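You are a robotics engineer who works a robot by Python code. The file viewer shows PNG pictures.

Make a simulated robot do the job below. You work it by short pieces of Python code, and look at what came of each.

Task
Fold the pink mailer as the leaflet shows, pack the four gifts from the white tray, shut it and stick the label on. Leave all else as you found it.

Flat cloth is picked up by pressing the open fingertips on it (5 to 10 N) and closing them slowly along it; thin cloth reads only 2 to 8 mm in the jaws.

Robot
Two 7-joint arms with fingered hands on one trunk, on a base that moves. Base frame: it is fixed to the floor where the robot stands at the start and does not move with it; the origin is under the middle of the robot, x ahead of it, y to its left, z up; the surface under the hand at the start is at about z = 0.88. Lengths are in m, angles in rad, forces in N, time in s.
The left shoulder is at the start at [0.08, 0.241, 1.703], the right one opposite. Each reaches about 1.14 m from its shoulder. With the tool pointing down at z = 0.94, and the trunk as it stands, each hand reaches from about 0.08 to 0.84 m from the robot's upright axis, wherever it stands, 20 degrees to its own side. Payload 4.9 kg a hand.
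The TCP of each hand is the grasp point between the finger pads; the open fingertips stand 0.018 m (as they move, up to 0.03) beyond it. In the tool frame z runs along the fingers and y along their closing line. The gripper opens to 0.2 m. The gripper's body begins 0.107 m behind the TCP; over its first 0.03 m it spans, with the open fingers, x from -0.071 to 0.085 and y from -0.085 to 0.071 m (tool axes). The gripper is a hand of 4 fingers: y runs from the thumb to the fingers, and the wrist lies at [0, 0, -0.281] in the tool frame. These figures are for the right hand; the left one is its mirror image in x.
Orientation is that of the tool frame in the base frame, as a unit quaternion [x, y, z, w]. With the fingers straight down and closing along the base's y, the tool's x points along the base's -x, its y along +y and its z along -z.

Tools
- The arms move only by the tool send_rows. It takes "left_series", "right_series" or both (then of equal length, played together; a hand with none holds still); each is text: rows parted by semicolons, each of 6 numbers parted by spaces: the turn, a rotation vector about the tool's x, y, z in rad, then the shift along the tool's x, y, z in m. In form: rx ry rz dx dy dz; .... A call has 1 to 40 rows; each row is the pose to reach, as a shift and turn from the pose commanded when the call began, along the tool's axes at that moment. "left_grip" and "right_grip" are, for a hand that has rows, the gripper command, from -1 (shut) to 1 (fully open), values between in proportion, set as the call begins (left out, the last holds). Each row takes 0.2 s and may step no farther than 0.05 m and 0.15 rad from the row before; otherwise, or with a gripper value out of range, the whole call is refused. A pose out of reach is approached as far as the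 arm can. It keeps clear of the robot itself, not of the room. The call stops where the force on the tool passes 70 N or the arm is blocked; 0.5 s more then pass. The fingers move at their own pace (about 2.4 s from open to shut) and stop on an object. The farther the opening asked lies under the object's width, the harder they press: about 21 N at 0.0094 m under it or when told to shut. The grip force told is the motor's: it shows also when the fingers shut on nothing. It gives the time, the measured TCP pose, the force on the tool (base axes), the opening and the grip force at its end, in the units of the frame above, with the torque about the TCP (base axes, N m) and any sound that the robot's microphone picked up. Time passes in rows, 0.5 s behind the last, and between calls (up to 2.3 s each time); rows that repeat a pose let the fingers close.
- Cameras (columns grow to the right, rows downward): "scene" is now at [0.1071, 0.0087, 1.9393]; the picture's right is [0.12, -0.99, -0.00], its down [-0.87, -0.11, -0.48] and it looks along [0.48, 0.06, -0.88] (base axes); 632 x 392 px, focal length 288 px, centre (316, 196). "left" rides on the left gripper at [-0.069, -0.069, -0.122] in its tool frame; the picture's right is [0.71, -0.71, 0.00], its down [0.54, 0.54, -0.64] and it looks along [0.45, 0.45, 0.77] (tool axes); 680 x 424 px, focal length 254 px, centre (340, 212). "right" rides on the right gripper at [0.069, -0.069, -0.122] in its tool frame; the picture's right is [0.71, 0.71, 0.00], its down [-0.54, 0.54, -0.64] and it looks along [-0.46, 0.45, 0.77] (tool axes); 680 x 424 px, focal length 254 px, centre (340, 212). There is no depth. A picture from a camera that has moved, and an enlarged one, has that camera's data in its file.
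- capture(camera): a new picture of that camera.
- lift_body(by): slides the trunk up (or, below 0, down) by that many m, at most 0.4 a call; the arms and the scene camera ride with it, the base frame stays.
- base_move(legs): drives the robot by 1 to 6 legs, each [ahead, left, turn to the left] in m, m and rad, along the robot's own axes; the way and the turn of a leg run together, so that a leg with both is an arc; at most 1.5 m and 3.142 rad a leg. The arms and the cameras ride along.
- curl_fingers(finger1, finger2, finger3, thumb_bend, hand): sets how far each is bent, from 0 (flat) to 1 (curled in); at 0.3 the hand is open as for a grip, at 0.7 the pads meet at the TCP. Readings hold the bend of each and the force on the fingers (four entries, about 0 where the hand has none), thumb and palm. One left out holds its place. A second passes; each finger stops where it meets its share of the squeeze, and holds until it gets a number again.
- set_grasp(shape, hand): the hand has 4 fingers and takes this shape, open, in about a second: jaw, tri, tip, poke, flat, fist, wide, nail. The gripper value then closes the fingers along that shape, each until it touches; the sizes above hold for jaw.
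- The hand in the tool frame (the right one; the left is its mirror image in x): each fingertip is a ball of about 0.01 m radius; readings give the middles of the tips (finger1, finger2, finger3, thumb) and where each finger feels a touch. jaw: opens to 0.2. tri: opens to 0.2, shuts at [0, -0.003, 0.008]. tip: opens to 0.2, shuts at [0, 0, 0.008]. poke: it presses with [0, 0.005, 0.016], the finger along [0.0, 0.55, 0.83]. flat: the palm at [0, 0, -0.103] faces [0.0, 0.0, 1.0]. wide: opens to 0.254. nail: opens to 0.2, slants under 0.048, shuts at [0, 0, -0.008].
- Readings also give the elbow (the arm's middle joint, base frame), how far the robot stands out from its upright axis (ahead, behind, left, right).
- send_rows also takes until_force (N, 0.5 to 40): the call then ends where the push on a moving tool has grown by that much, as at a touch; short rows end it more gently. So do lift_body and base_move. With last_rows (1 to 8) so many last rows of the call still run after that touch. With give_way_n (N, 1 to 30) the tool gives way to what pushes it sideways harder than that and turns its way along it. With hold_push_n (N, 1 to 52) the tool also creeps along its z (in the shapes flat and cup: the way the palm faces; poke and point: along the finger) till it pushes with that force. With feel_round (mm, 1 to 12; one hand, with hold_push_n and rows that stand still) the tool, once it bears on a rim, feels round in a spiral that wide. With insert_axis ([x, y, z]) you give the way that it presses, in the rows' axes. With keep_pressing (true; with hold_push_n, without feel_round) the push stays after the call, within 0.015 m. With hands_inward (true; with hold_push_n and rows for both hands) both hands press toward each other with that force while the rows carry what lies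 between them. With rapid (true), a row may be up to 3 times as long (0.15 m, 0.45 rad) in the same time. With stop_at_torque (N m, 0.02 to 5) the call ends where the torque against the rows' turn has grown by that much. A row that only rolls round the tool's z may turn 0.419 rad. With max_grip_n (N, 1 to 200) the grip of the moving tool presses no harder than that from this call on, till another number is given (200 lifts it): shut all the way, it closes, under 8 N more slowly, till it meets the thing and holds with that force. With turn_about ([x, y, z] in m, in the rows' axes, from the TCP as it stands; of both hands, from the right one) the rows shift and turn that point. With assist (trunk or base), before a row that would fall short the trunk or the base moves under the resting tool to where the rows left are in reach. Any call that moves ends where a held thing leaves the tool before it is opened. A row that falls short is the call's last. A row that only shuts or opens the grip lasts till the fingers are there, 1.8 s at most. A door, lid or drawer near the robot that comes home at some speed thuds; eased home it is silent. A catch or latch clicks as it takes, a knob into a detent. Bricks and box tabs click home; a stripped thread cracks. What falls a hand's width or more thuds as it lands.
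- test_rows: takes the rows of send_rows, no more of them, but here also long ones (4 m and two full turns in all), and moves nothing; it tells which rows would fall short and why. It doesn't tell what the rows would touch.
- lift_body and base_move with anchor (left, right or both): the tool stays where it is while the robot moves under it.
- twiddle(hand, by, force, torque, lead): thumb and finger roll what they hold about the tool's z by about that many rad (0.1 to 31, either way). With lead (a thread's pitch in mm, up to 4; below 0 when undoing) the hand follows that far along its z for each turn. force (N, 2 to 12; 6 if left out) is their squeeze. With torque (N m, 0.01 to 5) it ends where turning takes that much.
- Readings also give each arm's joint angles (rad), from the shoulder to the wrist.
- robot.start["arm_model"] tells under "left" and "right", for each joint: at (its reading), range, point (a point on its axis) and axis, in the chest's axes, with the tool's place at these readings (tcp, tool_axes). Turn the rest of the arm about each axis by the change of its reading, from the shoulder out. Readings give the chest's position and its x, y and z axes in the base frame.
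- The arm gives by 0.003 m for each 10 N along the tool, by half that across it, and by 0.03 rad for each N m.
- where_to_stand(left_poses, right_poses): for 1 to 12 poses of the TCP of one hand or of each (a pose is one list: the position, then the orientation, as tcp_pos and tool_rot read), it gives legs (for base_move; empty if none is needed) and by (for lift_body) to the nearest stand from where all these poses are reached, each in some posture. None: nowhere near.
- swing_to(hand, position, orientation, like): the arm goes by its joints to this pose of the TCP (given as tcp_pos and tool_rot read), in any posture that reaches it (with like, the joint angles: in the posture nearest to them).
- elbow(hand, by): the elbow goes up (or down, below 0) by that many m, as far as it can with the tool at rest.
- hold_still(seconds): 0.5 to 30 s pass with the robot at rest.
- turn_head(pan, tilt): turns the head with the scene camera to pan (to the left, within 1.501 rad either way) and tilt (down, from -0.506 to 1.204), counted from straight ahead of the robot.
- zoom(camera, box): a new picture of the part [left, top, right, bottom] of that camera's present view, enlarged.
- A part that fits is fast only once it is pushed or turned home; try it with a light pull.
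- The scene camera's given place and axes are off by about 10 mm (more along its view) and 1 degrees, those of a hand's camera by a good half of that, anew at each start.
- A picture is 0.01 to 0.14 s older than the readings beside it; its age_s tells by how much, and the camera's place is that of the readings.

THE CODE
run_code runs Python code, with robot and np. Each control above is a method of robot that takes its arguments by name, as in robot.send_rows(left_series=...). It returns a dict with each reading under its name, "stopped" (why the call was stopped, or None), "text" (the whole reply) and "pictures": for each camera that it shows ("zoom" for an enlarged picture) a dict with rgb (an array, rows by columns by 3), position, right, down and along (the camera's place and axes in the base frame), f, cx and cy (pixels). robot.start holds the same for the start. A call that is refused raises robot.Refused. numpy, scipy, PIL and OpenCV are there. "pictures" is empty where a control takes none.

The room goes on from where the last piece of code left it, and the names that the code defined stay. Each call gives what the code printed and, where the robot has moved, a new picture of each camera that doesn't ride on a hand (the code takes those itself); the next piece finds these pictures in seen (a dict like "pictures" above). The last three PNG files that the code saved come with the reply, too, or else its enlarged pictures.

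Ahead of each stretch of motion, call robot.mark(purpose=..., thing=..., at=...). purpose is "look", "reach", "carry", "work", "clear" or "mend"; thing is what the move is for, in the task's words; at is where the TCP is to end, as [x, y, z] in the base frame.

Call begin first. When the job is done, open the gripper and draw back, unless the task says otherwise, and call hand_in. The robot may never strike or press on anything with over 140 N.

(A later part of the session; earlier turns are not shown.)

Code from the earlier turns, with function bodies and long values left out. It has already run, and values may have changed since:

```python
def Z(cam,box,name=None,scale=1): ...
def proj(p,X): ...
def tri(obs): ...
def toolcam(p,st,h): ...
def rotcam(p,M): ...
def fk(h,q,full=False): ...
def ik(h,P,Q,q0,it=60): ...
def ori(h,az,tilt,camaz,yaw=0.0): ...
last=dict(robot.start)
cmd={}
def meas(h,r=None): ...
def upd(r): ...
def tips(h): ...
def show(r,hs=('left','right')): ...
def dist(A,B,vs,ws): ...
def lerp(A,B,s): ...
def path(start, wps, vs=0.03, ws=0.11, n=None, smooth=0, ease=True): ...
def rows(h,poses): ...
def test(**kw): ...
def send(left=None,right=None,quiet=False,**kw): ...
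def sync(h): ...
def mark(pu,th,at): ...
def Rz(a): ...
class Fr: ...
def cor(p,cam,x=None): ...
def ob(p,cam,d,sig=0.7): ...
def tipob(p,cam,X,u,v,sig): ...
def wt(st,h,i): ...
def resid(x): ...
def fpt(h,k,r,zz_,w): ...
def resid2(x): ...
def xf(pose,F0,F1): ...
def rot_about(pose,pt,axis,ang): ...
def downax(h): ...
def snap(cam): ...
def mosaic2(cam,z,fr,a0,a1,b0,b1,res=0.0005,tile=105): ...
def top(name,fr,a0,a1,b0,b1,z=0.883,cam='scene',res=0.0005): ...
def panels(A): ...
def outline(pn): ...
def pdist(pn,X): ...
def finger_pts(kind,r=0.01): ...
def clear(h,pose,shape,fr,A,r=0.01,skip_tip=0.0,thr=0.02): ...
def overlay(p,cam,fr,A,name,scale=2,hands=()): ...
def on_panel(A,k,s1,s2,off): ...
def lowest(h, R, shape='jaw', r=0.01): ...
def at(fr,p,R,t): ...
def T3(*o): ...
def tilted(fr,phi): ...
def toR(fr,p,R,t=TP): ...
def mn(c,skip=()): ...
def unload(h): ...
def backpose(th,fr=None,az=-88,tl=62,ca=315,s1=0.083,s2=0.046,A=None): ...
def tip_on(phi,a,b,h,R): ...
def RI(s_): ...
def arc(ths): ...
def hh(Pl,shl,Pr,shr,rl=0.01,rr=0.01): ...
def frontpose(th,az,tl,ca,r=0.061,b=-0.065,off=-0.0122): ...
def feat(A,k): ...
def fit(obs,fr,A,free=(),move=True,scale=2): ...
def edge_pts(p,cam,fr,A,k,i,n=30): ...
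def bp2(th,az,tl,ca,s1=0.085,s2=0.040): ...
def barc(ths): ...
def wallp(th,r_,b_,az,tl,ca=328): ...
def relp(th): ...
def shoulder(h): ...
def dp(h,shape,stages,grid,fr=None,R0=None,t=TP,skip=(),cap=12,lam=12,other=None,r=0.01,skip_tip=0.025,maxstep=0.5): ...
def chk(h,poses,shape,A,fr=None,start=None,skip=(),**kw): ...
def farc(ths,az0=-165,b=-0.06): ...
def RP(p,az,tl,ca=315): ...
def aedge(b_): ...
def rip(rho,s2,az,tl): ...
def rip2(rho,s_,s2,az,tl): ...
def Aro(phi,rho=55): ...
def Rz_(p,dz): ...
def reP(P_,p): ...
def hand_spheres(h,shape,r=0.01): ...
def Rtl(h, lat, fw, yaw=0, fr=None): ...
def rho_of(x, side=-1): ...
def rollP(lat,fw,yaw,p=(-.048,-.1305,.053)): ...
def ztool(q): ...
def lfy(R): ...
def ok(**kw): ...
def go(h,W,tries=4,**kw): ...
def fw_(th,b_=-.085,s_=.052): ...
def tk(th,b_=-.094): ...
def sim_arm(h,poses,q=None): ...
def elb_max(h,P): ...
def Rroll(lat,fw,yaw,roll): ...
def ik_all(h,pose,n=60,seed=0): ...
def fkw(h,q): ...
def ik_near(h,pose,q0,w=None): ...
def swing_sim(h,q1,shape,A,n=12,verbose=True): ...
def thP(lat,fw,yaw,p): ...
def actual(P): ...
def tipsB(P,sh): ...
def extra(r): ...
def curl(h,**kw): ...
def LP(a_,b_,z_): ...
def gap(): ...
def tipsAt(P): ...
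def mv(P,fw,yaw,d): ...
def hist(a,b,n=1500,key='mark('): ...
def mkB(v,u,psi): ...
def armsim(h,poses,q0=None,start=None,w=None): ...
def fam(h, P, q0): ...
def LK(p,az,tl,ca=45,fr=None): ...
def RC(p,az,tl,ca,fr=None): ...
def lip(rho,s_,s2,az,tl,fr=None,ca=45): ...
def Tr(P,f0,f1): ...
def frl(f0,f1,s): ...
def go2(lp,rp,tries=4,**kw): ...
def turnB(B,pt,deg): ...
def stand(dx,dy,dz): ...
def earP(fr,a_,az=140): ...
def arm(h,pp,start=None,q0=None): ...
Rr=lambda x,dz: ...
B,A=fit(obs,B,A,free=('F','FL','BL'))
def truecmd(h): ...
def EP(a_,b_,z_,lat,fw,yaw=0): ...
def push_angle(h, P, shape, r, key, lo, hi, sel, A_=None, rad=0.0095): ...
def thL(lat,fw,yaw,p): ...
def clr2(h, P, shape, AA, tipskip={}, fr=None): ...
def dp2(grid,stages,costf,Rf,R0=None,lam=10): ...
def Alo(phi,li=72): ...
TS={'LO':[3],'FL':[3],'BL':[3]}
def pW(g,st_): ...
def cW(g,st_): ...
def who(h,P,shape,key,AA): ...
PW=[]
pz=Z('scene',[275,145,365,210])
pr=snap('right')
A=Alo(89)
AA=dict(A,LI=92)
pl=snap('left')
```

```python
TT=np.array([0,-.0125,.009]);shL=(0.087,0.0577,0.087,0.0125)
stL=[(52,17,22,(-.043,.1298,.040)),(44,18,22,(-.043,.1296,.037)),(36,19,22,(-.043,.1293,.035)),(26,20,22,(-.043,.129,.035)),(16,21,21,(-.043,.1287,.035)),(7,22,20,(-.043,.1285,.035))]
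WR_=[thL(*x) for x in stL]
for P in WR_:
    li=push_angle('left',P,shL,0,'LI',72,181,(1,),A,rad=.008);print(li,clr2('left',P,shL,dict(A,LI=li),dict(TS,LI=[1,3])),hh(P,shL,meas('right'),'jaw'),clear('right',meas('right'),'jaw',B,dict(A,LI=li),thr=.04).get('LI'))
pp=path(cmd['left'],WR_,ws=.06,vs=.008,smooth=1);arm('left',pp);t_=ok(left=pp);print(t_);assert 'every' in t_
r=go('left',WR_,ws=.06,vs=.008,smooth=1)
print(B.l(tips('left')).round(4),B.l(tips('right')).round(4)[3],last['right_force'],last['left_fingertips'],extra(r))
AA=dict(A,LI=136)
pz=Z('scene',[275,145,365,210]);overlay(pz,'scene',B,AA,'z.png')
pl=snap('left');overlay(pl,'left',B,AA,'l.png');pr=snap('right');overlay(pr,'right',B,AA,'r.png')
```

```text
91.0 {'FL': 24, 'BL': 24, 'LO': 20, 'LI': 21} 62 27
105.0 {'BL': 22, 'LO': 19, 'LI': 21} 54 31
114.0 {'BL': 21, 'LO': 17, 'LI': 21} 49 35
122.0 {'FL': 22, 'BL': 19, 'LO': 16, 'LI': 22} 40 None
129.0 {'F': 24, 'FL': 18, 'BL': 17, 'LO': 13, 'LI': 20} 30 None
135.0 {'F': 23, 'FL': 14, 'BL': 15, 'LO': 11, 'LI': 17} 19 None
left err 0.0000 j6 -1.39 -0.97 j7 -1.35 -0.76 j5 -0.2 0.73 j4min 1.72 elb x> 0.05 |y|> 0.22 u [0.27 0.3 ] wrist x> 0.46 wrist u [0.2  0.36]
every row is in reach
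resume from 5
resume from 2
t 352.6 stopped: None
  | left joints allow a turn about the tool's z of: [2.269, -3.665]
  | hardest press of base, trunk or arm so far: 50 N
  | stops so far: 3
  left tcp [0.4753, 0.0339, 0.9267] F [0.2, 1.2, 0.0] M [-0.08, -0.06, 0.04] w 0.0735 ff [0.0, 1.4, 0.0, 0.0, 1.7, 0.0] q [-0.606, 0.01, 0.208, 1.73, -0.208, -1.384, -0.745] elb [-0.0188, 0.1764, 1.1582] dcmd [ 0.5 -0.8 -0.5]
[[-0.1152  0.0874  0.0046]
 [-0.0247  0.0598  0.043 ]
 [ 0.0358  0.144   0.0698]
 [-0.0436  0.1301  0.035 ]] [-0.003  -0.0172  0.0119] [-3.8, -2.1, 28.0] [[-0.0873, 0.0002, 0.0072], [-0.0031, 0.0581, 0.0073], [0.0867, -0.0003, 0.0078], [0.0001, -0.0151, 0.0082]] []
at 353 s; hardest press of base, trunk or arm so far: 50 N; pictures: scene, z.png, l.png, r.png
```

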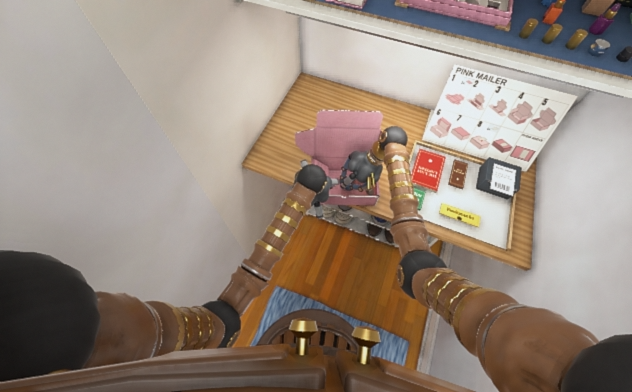

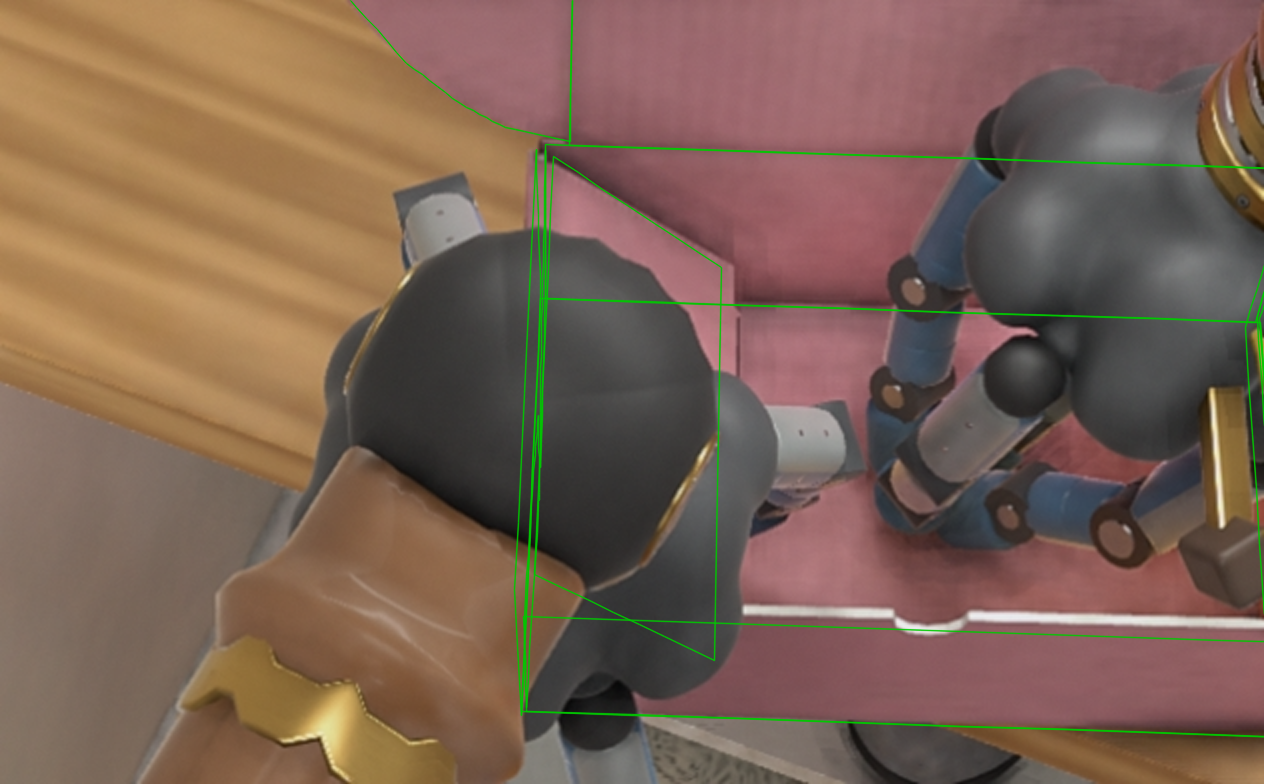

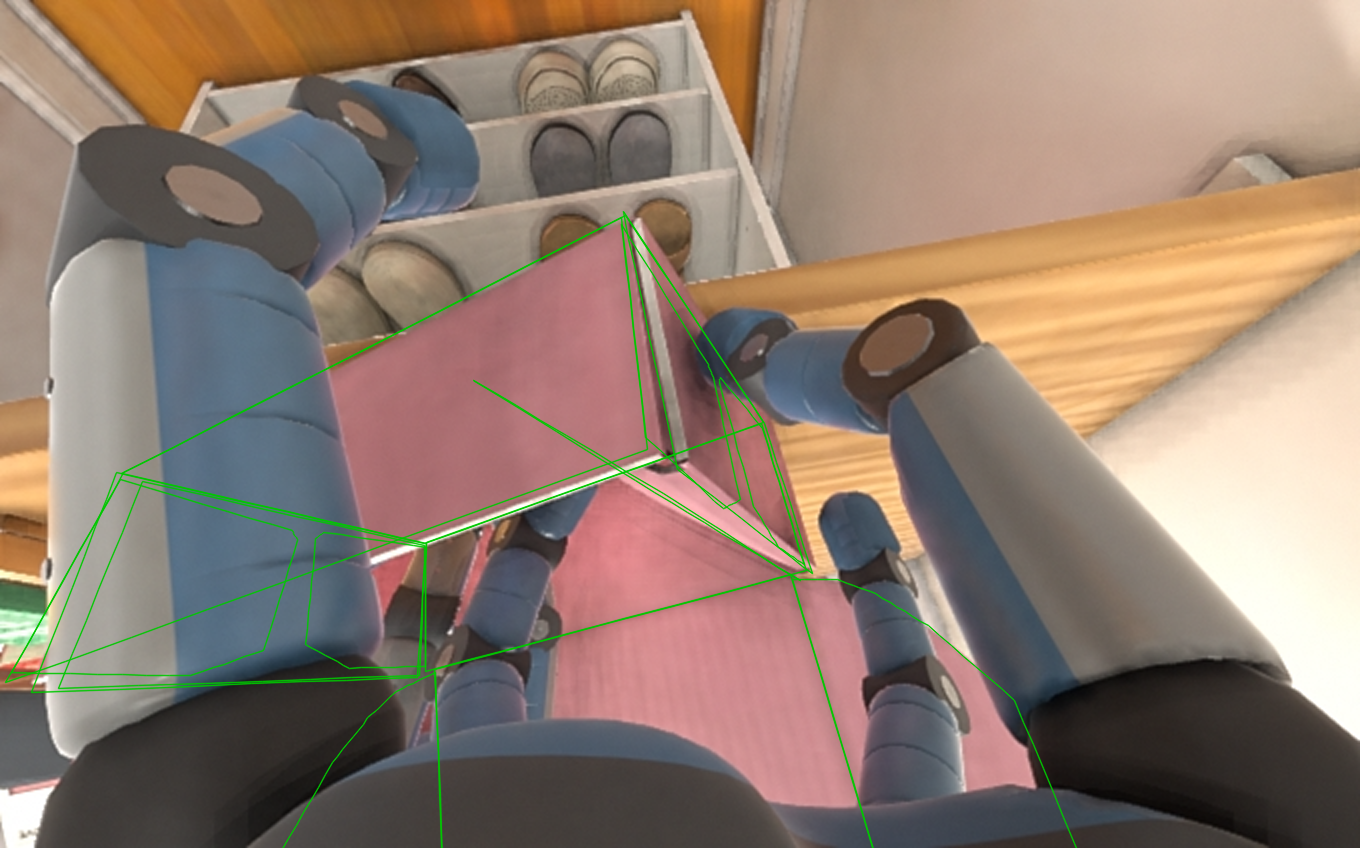

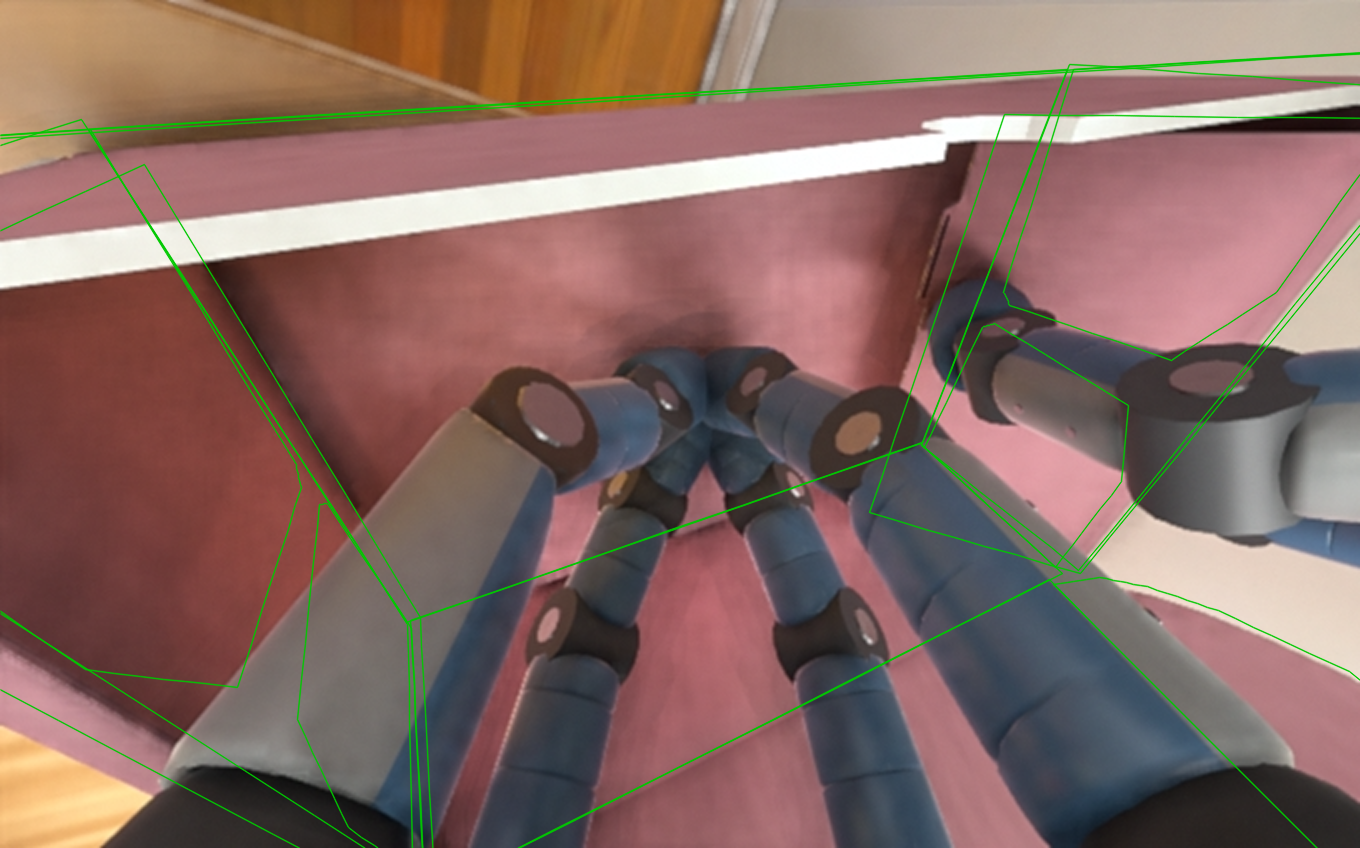

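```python
mark('work','pink mailer: press the left inner wall home',cmd['left'][0])
prev=1
for i in range(6):
    r=curl('left',finger2=0.78)
    y=last['left_fingertips'][1][1]
    if last['left_finger forces'][1]>7.5 or 'click' in r['text'] or prev-y<0.001:break
    prev=y
print(last['left_fingertips'],B.l(tips('left')).round(4),last['right_force'])
AA=dict(A,LI=175)
pl=snap('left');overlay(pl,'left',B,AA,'l.png');Z('right',[420,30,680,300],'r.png',2)
```

```text
353.7 None [0.39, 0.52, 0.39, 0.68] [0.0, 2.0, 0.0, 0.0, 3.0, 0.0] [-0.2, 2.0, -0.5] [[-0.0225, 0.0633, 0.0425], [-0.0436, 0.1301, 0.0353]] []
354.8 None [0.39, 0.52, 0.39, 0.67] [0.0, 2.3, 0.0, 0.1, 3.5, 0.0] [-1.7, 1.8, 0.1] [[-0.0238, 0.0655, 0.0402], [-0.0442, 0.1304, 0.0362]] []
355.9 None [0.39, 0.53, 0.39, 0.67] [0.0, 2.0, 0.0, 0.0, 2.4, 0.1] [-0.4, 1.4, 0.1] [[-0.024, 0.0674, 0.0398], [-0.0443, 0.1298, 0.0364]] []
357.2 None [0.39, 0.54, 0.39, 0.67] [0.1, 1.7, 0.0, 0.0, 1.4, 0.0] [0.2, 0.3, 1.3] [[-0.0236, 0.0698, 0.0352], [-0.0441, 0.1299, 0.034]] []
358.3 None [0.39, 0.55, 0.39, 0.67] [0.1, 2.1, 0.1, 0.1, 2.4, 0.1] [-0.3, 0.2, 0.7] [[-0.0253, 0.0739, 0.0362], [-0.0447, 0.1305, 0.0353]] []
359.6 None [0.39, 0.56, 0.39, 0.68] [0.0, 1.9, 0.0, 0.2, 1.9, 0.0] [0.2, -0.2, 0.6] [[-0.0248, 0.0759, 0.0337], [-0.0438, 0.1297, 0.0337]] []
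[[-0.0873, 0.0002, 0.0072], [-0.0005, 0.0411, 0.0153], [0.0867, -0.0003, 0.0078], [0.0002, -0.0156, 0.0083]] [[-0.1155  0.0868  0.0032]
 [-0.0248  0.0759  0.0337]
 [ 0.0356  0.1428  0.069 ]
 [-0.0438  0.1297  0.0337]] [-3.6, -0.8, 28.1]
at 360 s; hardest press of base, trunk or arm so far: 50 N; pictures: scene, l.png, r.png
```

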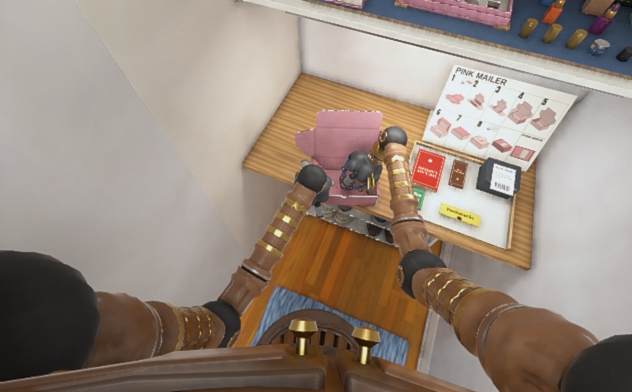

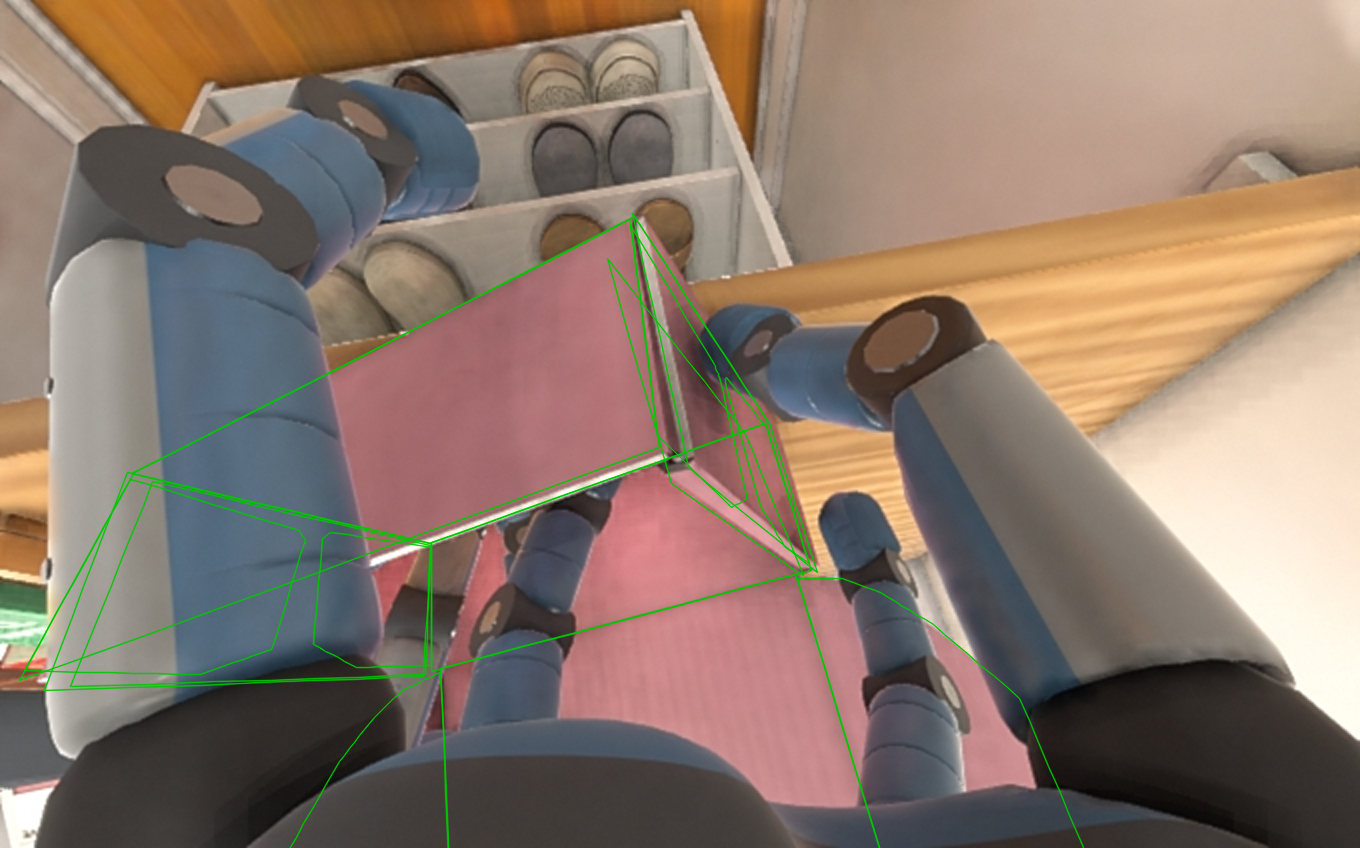

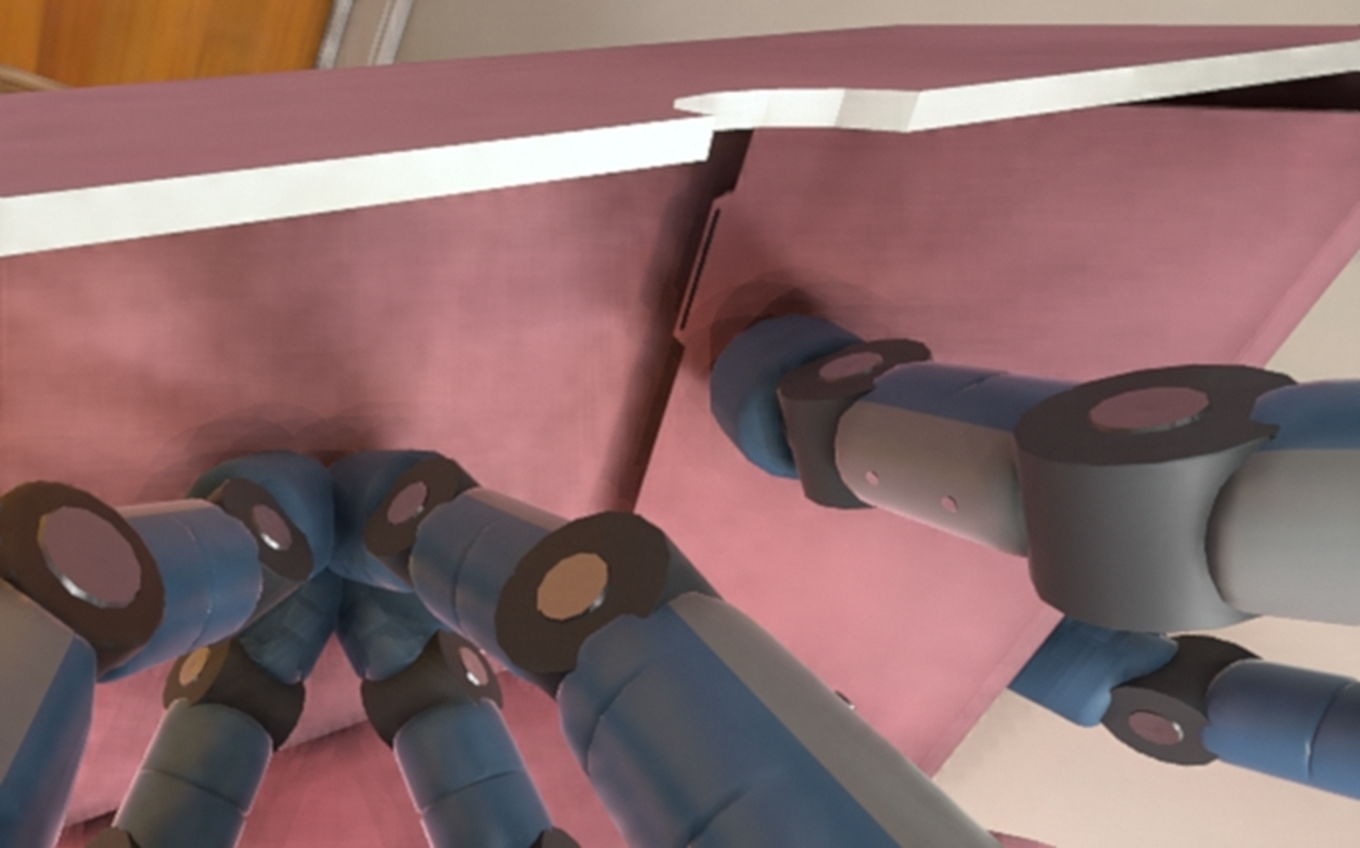

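```python
TT=np.array([0,-.0155,.0085]);shL=(0.087,0.038,0.087,0.0155)
for ya in(14,12,10):
    P=thL(7,22,ya,(-.044,.1295,.034));print(ya,B.l(P[0]+np.array(last['left_fingertips'])@P[1].T).round(4).tolist(),clr2('left',P,shL,dict(A,LI=150,F=87),dict(TS,LI=[1])))
PLb=thL(7,22,11.5,(-.044,.1295,.034))
A.update(F=87,B=85)
res=[]
for a_ in(.012,.02,.028):
 for az in(-80,-90,-100):
  for tl in(32,36,40,45):
   for ca in(-90,-60,-45,-30,-15,0,15):
    v=[]
    for b_,li in((.062,150),(.096,180)):
      P=RC((a_,b_,.0145),az,tl,ca);c=clr2('right',P,'jaw',dict(A,LI=li),{'LI':[0,1,2,3],'FL':[0,1,2,3],'BL':[0,1,2,3],'LO':[0,1,2,3]})
      v+=[mn(c,('base','desk','LO','FL','BL','LI')),c.get('LI',25)+6,hh(PLb,shL,P,'jaw')]
    res.append((min(v),a_,az,tl,ca,v))
res.sort(key=lambda x:-x[0])
for x in res[:12]:print(x)
print([x for x in res if x[4]<=-45][:4])
```

```text
14 [[-0.12, 0.0947, 0.0043], [-0.0307, 0.0741, 0.034], [0.0367, 0.1342, 0.0688], [-0.0439, 0.1296, 0.0342]] {'base': 24, 'F': 22, 'FL': 17, 'BL': 4, 'LO': 1, 'LI': 7}
12 [[-0.1211, 0.0973, 0.0043], [-0.0327, 0.0736, 0.034], [0.0368, 0.1313, 0.0688], [-0.0439, 0.1296, 0.0342]] {'base': 24, 'F': 20, 'FL': 17, 'BL': 2, 'LO': -2, 'LI': 5}
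10 [[-0.1222, 0.1, 0.0043], [-0.0346, 0.0733, 0.034], [0.0368, 0.1285, 0.0688], [-0.0439, 0.1296, 0.0342]] {'base': 24, 'F': 17, 'FL': 17, 'BL': -1, 'LO': -5, 'LI': 2}
(5, 0.02, -100, 45, -90, [15, 20, 6, 16, 8, 5])
(4, 0.028, -100, 40, 0, [4, 17, 15, 7, 5, 6])
(4, 0.028, -100, 45, -90, [8, 20, 14, 8, 8, 4])
(3, 0.02, -100, 36, 15, [6, 16, 3, 8, 4, 5])
(2, 0.012, -90, 32, 0, [9, 15, 2, 9, 3, 4])
(2, 0.02, -90, 45, -15, [2, 21, 15, 4, 7, 2])
(2, 0.02, -100, 40, 15, [3, 18, 2, 8, 7, 7])
(2, 0.028, -100, 36, 0, [6, 15, 17, 6, 2, 5])
(1, 0.012, -90, 36, -90, [8, 17, 1, 8, 5, 6])
(1, 0.012, -90, 36, 0, [5, 17, 1, 8, 5, 6])
(1, 0.012, -90, 40, -90, [7, 20, 1, 7, 8, 7])
(1, 0.012, -90, 40, 0, [2, 20, 1, 7, 8, 7])
[(5, 0.02, -100, 45, -90, [15, 20, 6, 16, 8, 5]), (4, 0.028, -100, 45, -90, [8, 20, 14, 8, 8, 4]), (1, 0.012, -90, 36, -90, [8, 17, 1, 8, 5, 6]), (1, 0.012, -90, 40, -90, [7, 20, 1, 7, 8, 7])]
at 360 s; hardest press of base, trunk or arm so far: 50 N; pictures: none, as the robot has not moved
```

```python
PLb=thL(7,22,12.5,(-.044,.1293,.034))
cmd['right']=truecmd('right');M_=meas('right');print((cmd['right'][0]-M_[0]).round(4))
FP=lambda b_,z_=.0148,tl=45,a_=.023:RC((a_,b_,z_),-100,tl,-90)
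WR=[Rz_(M_,.007),RC((.012,.015,.021),-95,33,-90),FP(.04,.018,41,.021),FP(.052,.0155)]
rp=path(cmd['right'],WR,n=11,smooth=1);push=path(WR[-1],[FP(.098)],vs=.0045,ease=False)
lp=path(cmd['left'],[PLb],n=6);lp+=[lp[-1]]*5
for l_,P in zip(lp+[PLb]*20,rp+push):
    li=push_angle('right',P,'jaw',.01,'LI',150,181,(0,1,2,3),A,rad=.011)
    print(li,{k:v for k,v in clr2('right',P,'jaw',dict(A,LI=li),{'LI':[0,1,2,3]}).items() if v<12},hh(l_,shL,P,'jaw'))
arm('right',rp+push);print(ok(left=lp,right=rp))
```

```text
[-0.0017  0.0004 -0.0118]
150 {'base': -4, 'desk': -3} 29
150 {'base': 4, 'desk': 5} 25
150 {'base': 7, 'desk': 9} 21
150 {'base': 8, 'desk': 9} 17
150 {'base': 8, 'desk': 10} 14
150 {'base': 8, 'desk': 10} 13
150 {'base': 8, 'desk': 9} 12
150 {'base': 7, 'desk': 8} 12
150 {'base': 6, 'desk': 7} 11
150 {'base': 5, 'desk': 6} 10
150 {'base': 3, 'RI': 9, 'desk': 5} 10
150 {'base': 3, 'desk': 5} 9
154.0 {'base': 3, 'desk': 5} 9
157.0 {'base': 3, 'desk': 5} 8
160.0 {'base': 3, 'desk': 5} 9
164.0 {'base': 3, 'desk': 5} 9
167.0 {'base': 3, 'desk': 5} 9
171.0 {'base': 3, 'BL': 11, 'desk': 5} 10
175.0 {'base': 3, 'BL': 7, 'LO': 10, 'LI': 10, 'desk': 4} 10
179.0 {'base': 3, 'BL': 3, 'LO': 6, 'LI': 8, 'desk': 4} 10
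182.0 {'base': 3, 'FL': 9, 'BL': -1, 'LO': 2, 'LI': 5, 'desk': 4} 7
182.0 {'base': 3, 'FL': 5, 'BL': -5, 'LO': -2, 'LI': 1, 'desk': 4} 3
right err 0.0000 j6 -1.55 -1.32 j7 -0.75 -0.71 j5 0.47 0.75 j4min 1.09 elb x> 0.26 |y|> 0.2 u [0.67 0.68] wrist x> 0.67 wrist u [0.51 0.55]
every row is in reach
at 360 s; hardest press of base, trunk or arm so far: 50 N; pictures: scene
```

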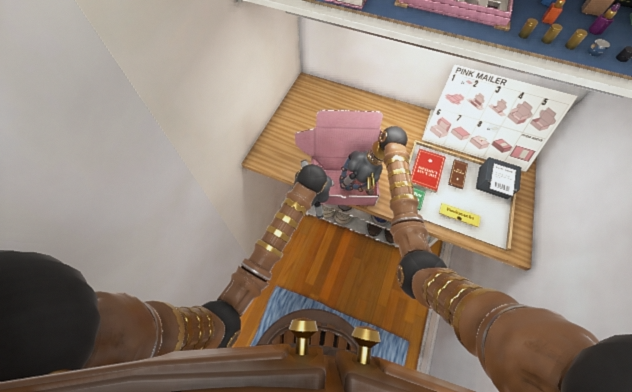

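```python
mark('reach','pink mailer: foot of the left inner wall',WR[-1][0])
r=go2(lp,rp)
assert r['stopped'] is None
print(B.l(tips('left')).round(4).tolist(),B.l(tips('right')).round(4).tolist())
mark('work','pink mailer: press the left inner wall home',push[-1][0])
push=path(cmd['right'],[FP(.098)],vs=.0045,ease=False)
r=send(right=push,until_force=13)
print(B.l(tips('left')).round(4).tolist(),B.l(tips('right')).round(4).tolist(),last['left_force'],last['left_finger forces'],last['left_fingertips'])
AA=dict(A,LI=180)
pl=snap('left');overlay(pl,'left',B,AA,'l.png');pr=snap('right');overlay(pr,'right',B,AA,'r.png')
```

```text
t 362.7 stopped: None
  | left joints allow a turn about the tool's z of: [2.094, -3.84]
  | right joints allow a turn about the tool's z of: [3.84, -2.269]
  | hardest press of base, trunk or arm so far: 50 N
  | stops so far: 3
  left tcp [0.4731, 0.0316, 0.9239] F [0.1, -0.3, 0.9] M [-0.01, 0.0, -0.02] w 0.0727 ff [0.0, 2.1, 0.0, 0.0, 1.8, 0.1] q [-0.595, -0.009, 0.213, 1.751, -0.15, -1.361, -0.892] elb [-0.0271, 0.1837, 1.1554] dcmd [-0.  -0.9 -2.2]
  right tcp [0.5478, -0.0249, 0.9072] F [-0.2, -0.5, 0.5] M [-0.03, 0.0, -0.03] w 0.0 ff [0.1, 0.1, 0.0, 0.1, 0.1, 0.1] q [-0.182, 0.337, 0.115, 1.127, 0.747, -1.386, -0.75] elb [0.1222, -0.2536, 1.1932] dcmd [ 1.2 -1.2 -1.5]
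[[-0.1208, 0.0952, 0.002], [-0.0313, 0.0771, 0.0319], [0.0373, 0.1296, 0.0663], [-0.0438, 0.1211, 0.0358]] [[0.021, 0.0617, 0.0228], [0.0351, 0.062, 0.0228], [0.0307, 0.0516, 0.0147], [0.0178, 0.0519, 0.0139]]
t 364.4 stopped: stopped in row 6 (left hand): the held thing left the tool; the commanded pose is now the measured one
  | right joints allow a turn about the tool's z of: [3.84, -2.269]
  | hardest press of base, trunk or arm so far: 50 N
  | stops so far: 3
  | stopped in row 6 (left hand): the held thing left the tool; the commanded pose is now the measured one
  right tcp [0.5448, -0.0042, 0.9081] F [0.0, -1.5, 0.8] M [-0.02, -0.02, -0.01] w 0.0 ff [0.0, 0.0, 0.0, 0.0, 0.0, 0.0] q [-0.208, 0.337, 0.105, 1.129, 0.749, -1.361, -0.724] elb [0.1247, -0.2488, 1.1945] dcmd [0. 0. 0.]
[[-0.121, 0.0963, 0.0029], [-0.0326, 0.0855, 0.0345], [0.0371, 0.1326, 0.0668], [-0.0447, 0.1293, 0.0324]] [[0.0201, 0.0826, 0.0237], [0.0341, 0.0829, 0.0236], [0.0291, 0.0724, 0.0148], [0.0153, 0.0731, 0.0138]] [0.7, 1.2, -1.0] [0.0, 0.9, 2.3, 0.1, 0.0, 0.0] [[-0.0873, 0.0002, 0.0072], [0.0021, 0.0303, 0.0133], [0.0871, 0.0006, 0.0092], [-0.0004, -0.0149, 0.0088]]
at 364 s; hardest press of base, trunk or arm so far: 50 N; pictures: scene, l.png, r.png
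```

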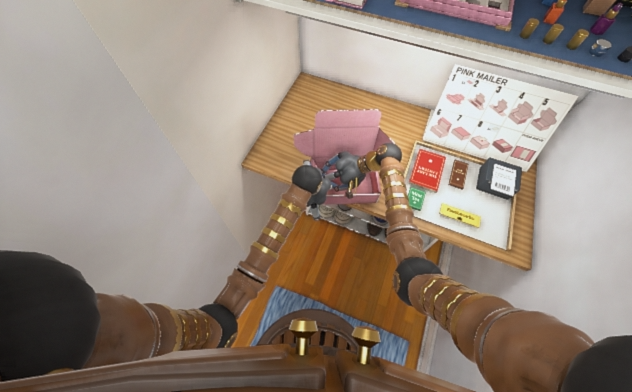

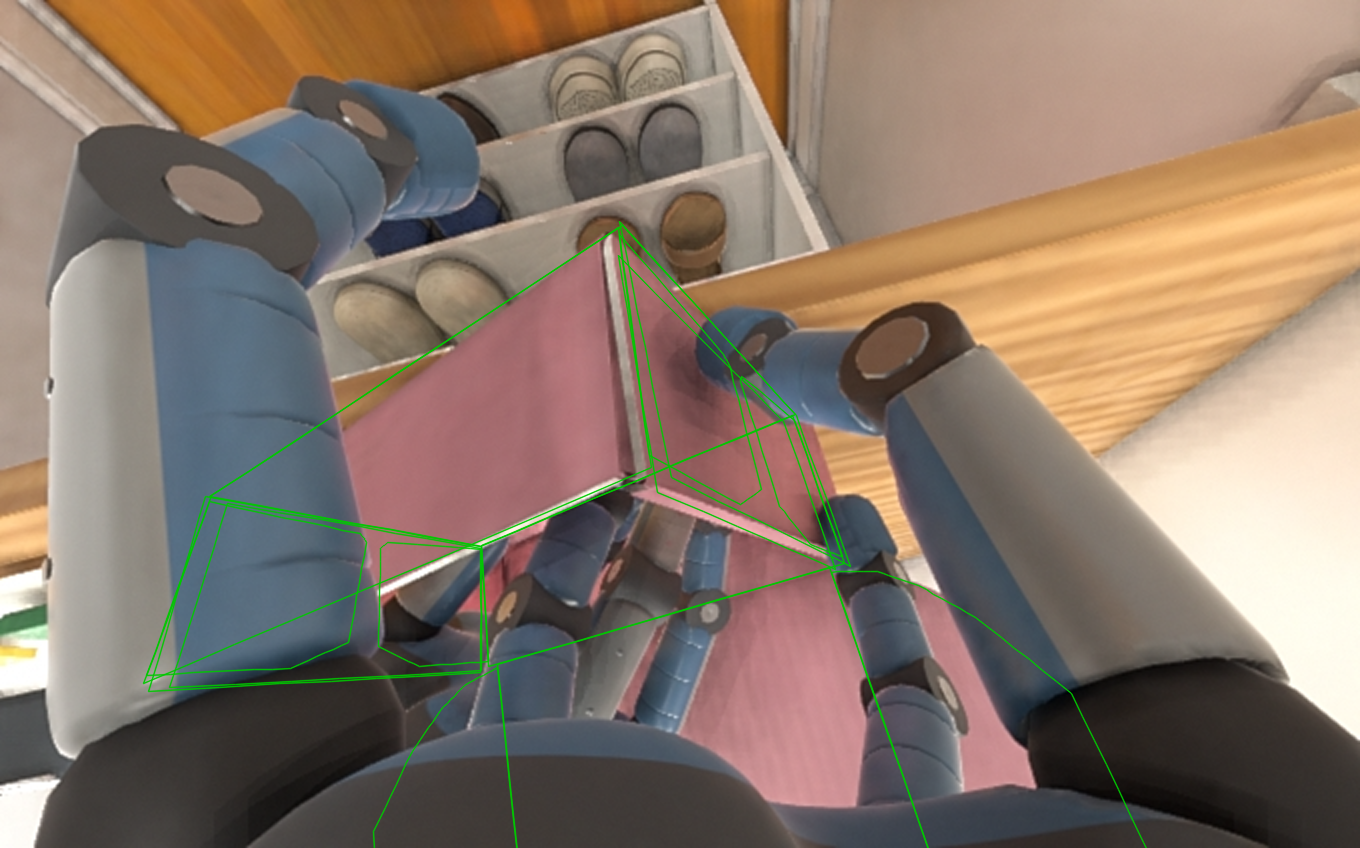

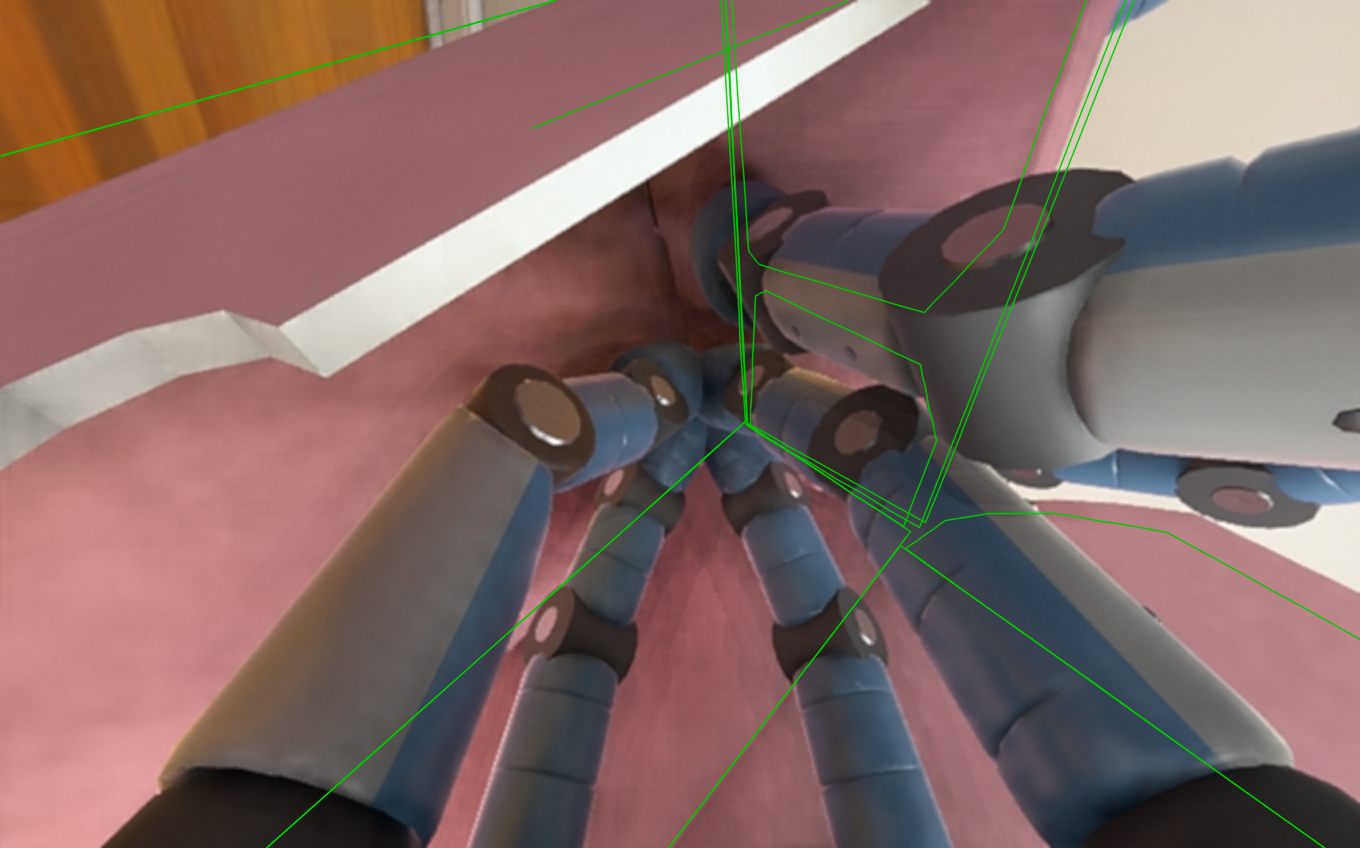

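```python
sync('left');cmd['right']=truecmd('right')
r=go('right',[FP(.098)],vs=.004,until_force=12)
print(B.l(tips('left')).round(4).tolist(),B.l(tips('right')).round(4).tolist(),last['left_force'],last['left_finger forces'],last['left_fingertips'])
pl=snap('left');overlay(pl,'left',B,AA,'l.png');Z('right',[250,40,570,240],'r.png',2)
```

```text
t 366.6 stopped: stopped in row 8 (right hand): the force on the tool changed by as much as was asked; the commanded pose now lies on the row's line, as far along as the tool got
  | right joints allow a turn about the tool's z of: [3.84, -2.269]
  | hardest press of base, trunk or arm so far: 50 N
  | stops so far: 3
  | stopped in row 8 (right hand): the force on the tool changed by as much as was asked; the commanded pose now lies on the row's line, as far along as the tool got
  right tcp [0.5441, 0.0105, 0.9076] F [1.7, -2.2, 1.3] M [0.01, -0.01, -0.02] w 0.0 ff [0.0, 0.0, 0.0, 0.0, 0.0, 0.0] q [-0.229, 0.333, 0.098, 1.138, 0.745, -1.337, -0.695] elb [0.1191, -0.2454, 1.1942] dcmd [0. 0. 0.]
[[-0.1199, 0.0987, 0.0032], [-0.0325, 0.0973, 0.0351], [0.0363, 0.1434, 0.0676], [-0.045, 0.135, 0.0332]] [[0.0197, 0.0972, 0.0226], [0.0342, 0.096, 0.0229], [0.0294, 0.0864, 0.015], [0.016, 0.0878, 0.0133]] [-0.2, 2.8, 1.2] [0.0, 4.0, 5.6, 0.0, 1.2, 0.1] [[-0.0873, 0.0002, 0.0072], [0.0026, 0.0236, 0.0122], [0.0874, -0.0029, 0.0081], [-0.0003, -0.0158, 0.0081]]
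at 367 s; hardest press of base, trunk or arm so far: 50 N; pictures: scene, l.png, r.png
```

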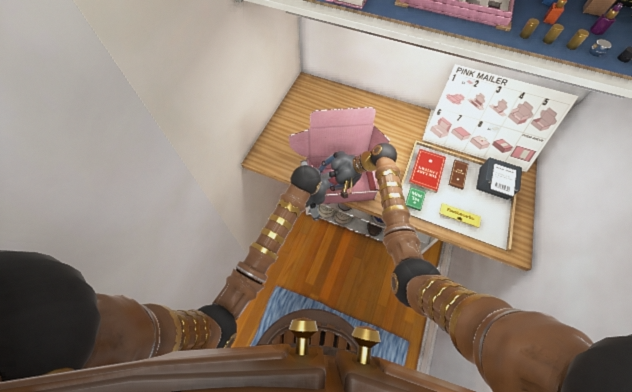

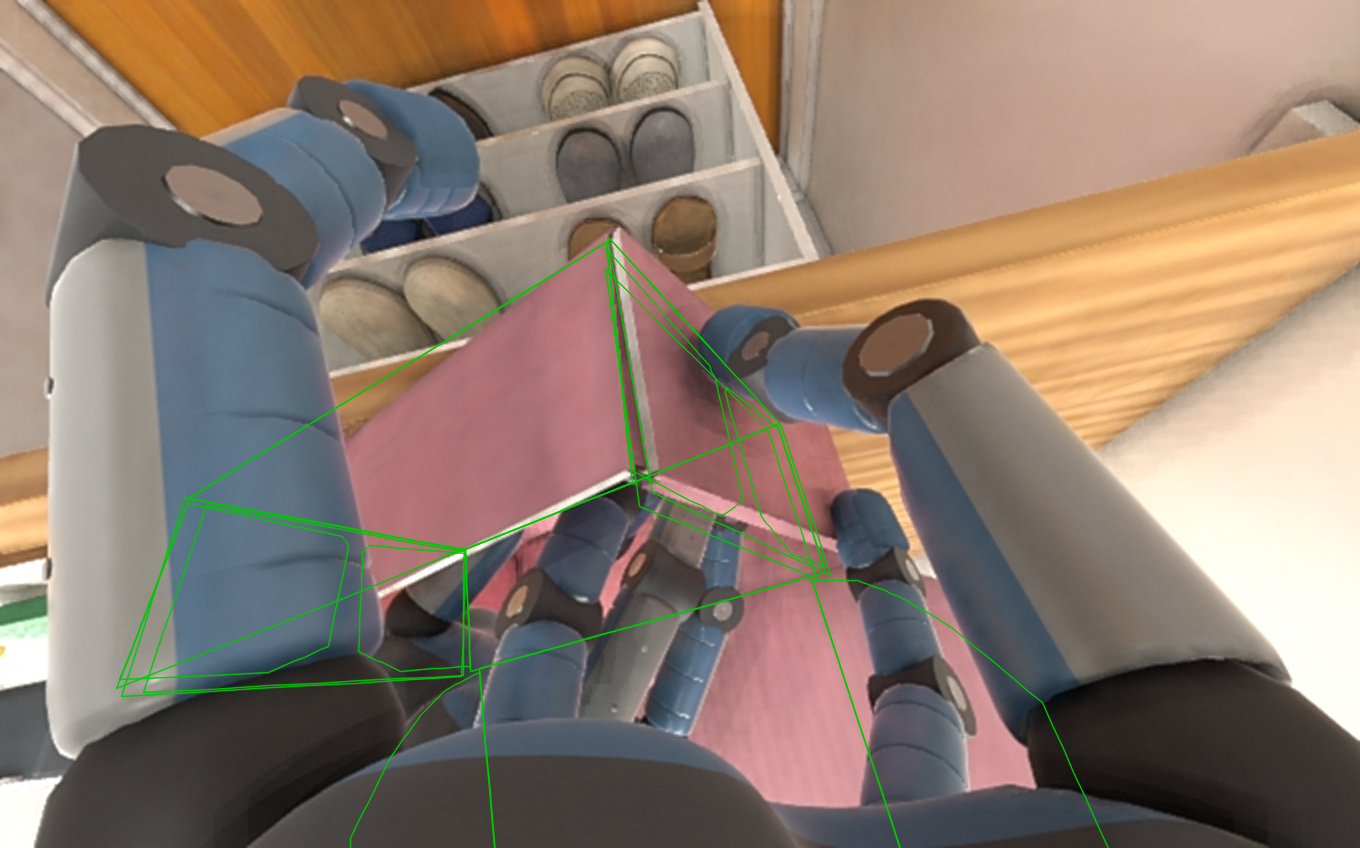

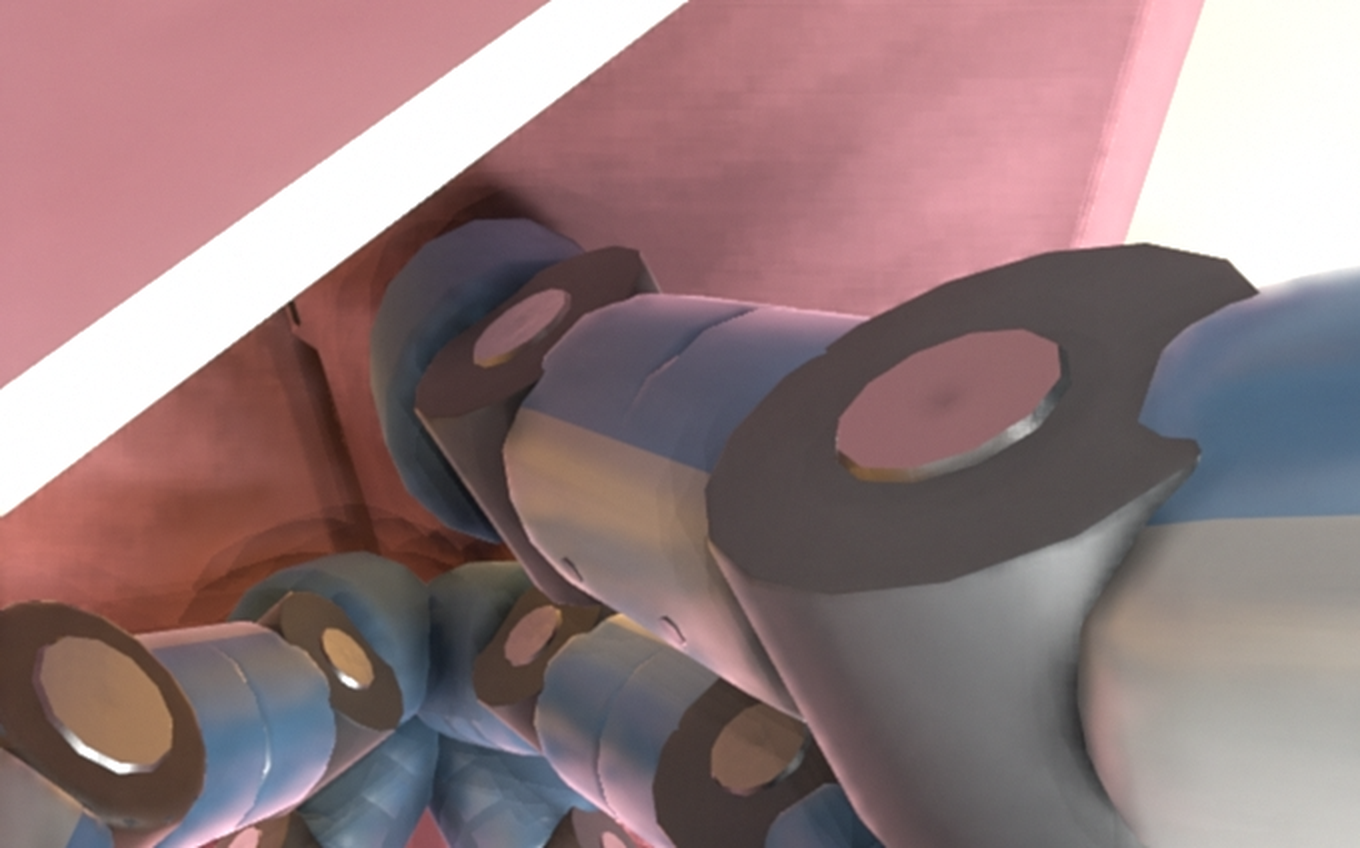

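```python
pz=Z('scene',[275,100,405,215],'z.png',2);Z('left',[270,90,450,300],'l.png',2)
print(truecmd('left')[0]-meas('left')[0],truecmd('right')[0]-meas('right')[0],hh(meas('left'),(0.087,0.0236,0.087,0.0158),meas('right'),'jaw'))
print(r['text'])
```

```text
[ 0.00014169 -0.00125311  0.00020756] [-0.00025659  0.00118799  0.00054869] 10
time: 366.6
left_tcp_pos: [0.4727, 0.0379, 0.9251]
left_tool_rot: [0.966, 0.163, 0.199, 0.027]
left_force: [-0.2, 2.8, 1.2]
left_moment: [-0.25, 0.06, 0.4]
left_grip_width: 0.0737
left_grip_force: 5.0
left_shape: fingers
left_bend: [0.39, 0.63, 0.39, 0.67]
left_finger forces: [0.0, 4.0, 5.6, 0.0, 1.2, 0.1]
left_fingertips: [[-0.0873, 0.0002, 0.0072], [0.0026, 0.0236, 0.0122], [0.0874, -0.0029, 0.0081], [-0.0003, -0.0158, 0.0081]]
left_touch: [-, [0.003, 0.0154, 0.0138], [0.0869, 0.0041, 0.0065], [-0.0009, -0.0082, 0.0084]]
left_joint angles: [-0.592, -0.014, 0.215, 1.756, -0.155, -1.365, -0.862]
left_elbow: [-0.0306, 0.1835, 1.1562]
right_tcp_pos: [0.5441, 0.0105, 0.9076]
right_tool_rot: [0.39, 0.84, 0.355, -0.131]
right_force: [1.7, -2.2, 1.3]
right_moment: [0.01, -0.01, -0.02]
right_grip_width: 0.0
right_grip_force: 20.6
right_shape: jaw
right_bend: [0.7, 0.68, 0.7, 0.7]
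right_finger forces: [0.0, 0.0, 0.0, 0.0, 0.0, 0.0]
right_fingertips: [[0.0085, -0.0002, 0.0093], [-0.0009, 0.0109, 0.01], [-0.0079, -0.0003, 0.0084], [0.0002, -0.0111, 0.009]]
right_joint angles: [-0.229, 0.333, 0.098, 1.138, 0.745, -1.337, -0.695]
right_elbow: [0.1191, -0.2454, 1.1942]
right joints allow a turn about the tool's z of: [3.84, -2.269]
trunk travel left (down, up): [-0.621, 0.219]
robot x, y, heading: [-0.1377, -0.0445, 0.002]
stands out: [0.75, 0.3, 0.349, 0.335]
chest position: [-0.1347, -0.0448, 1.6046]
chest axes: [[1.0, 0.0039, -0.0034], [-0.0039, 1.0, 0.0], [0.0034, 0.0, 1.0]]
head pan, tilt: [0.122, 1.065]
hardest press of base, trunk or arm so far: 50 N
stops so far: 3
stopped in row 8 (right hand): the force on the tool changed by as much as was asked; the commanded pose now lies on the row's line, as far along as the tool got
at 367 s; hardest press of base, trunk or arm so far: 50 N; pictures: scene, z.png, l.png
```

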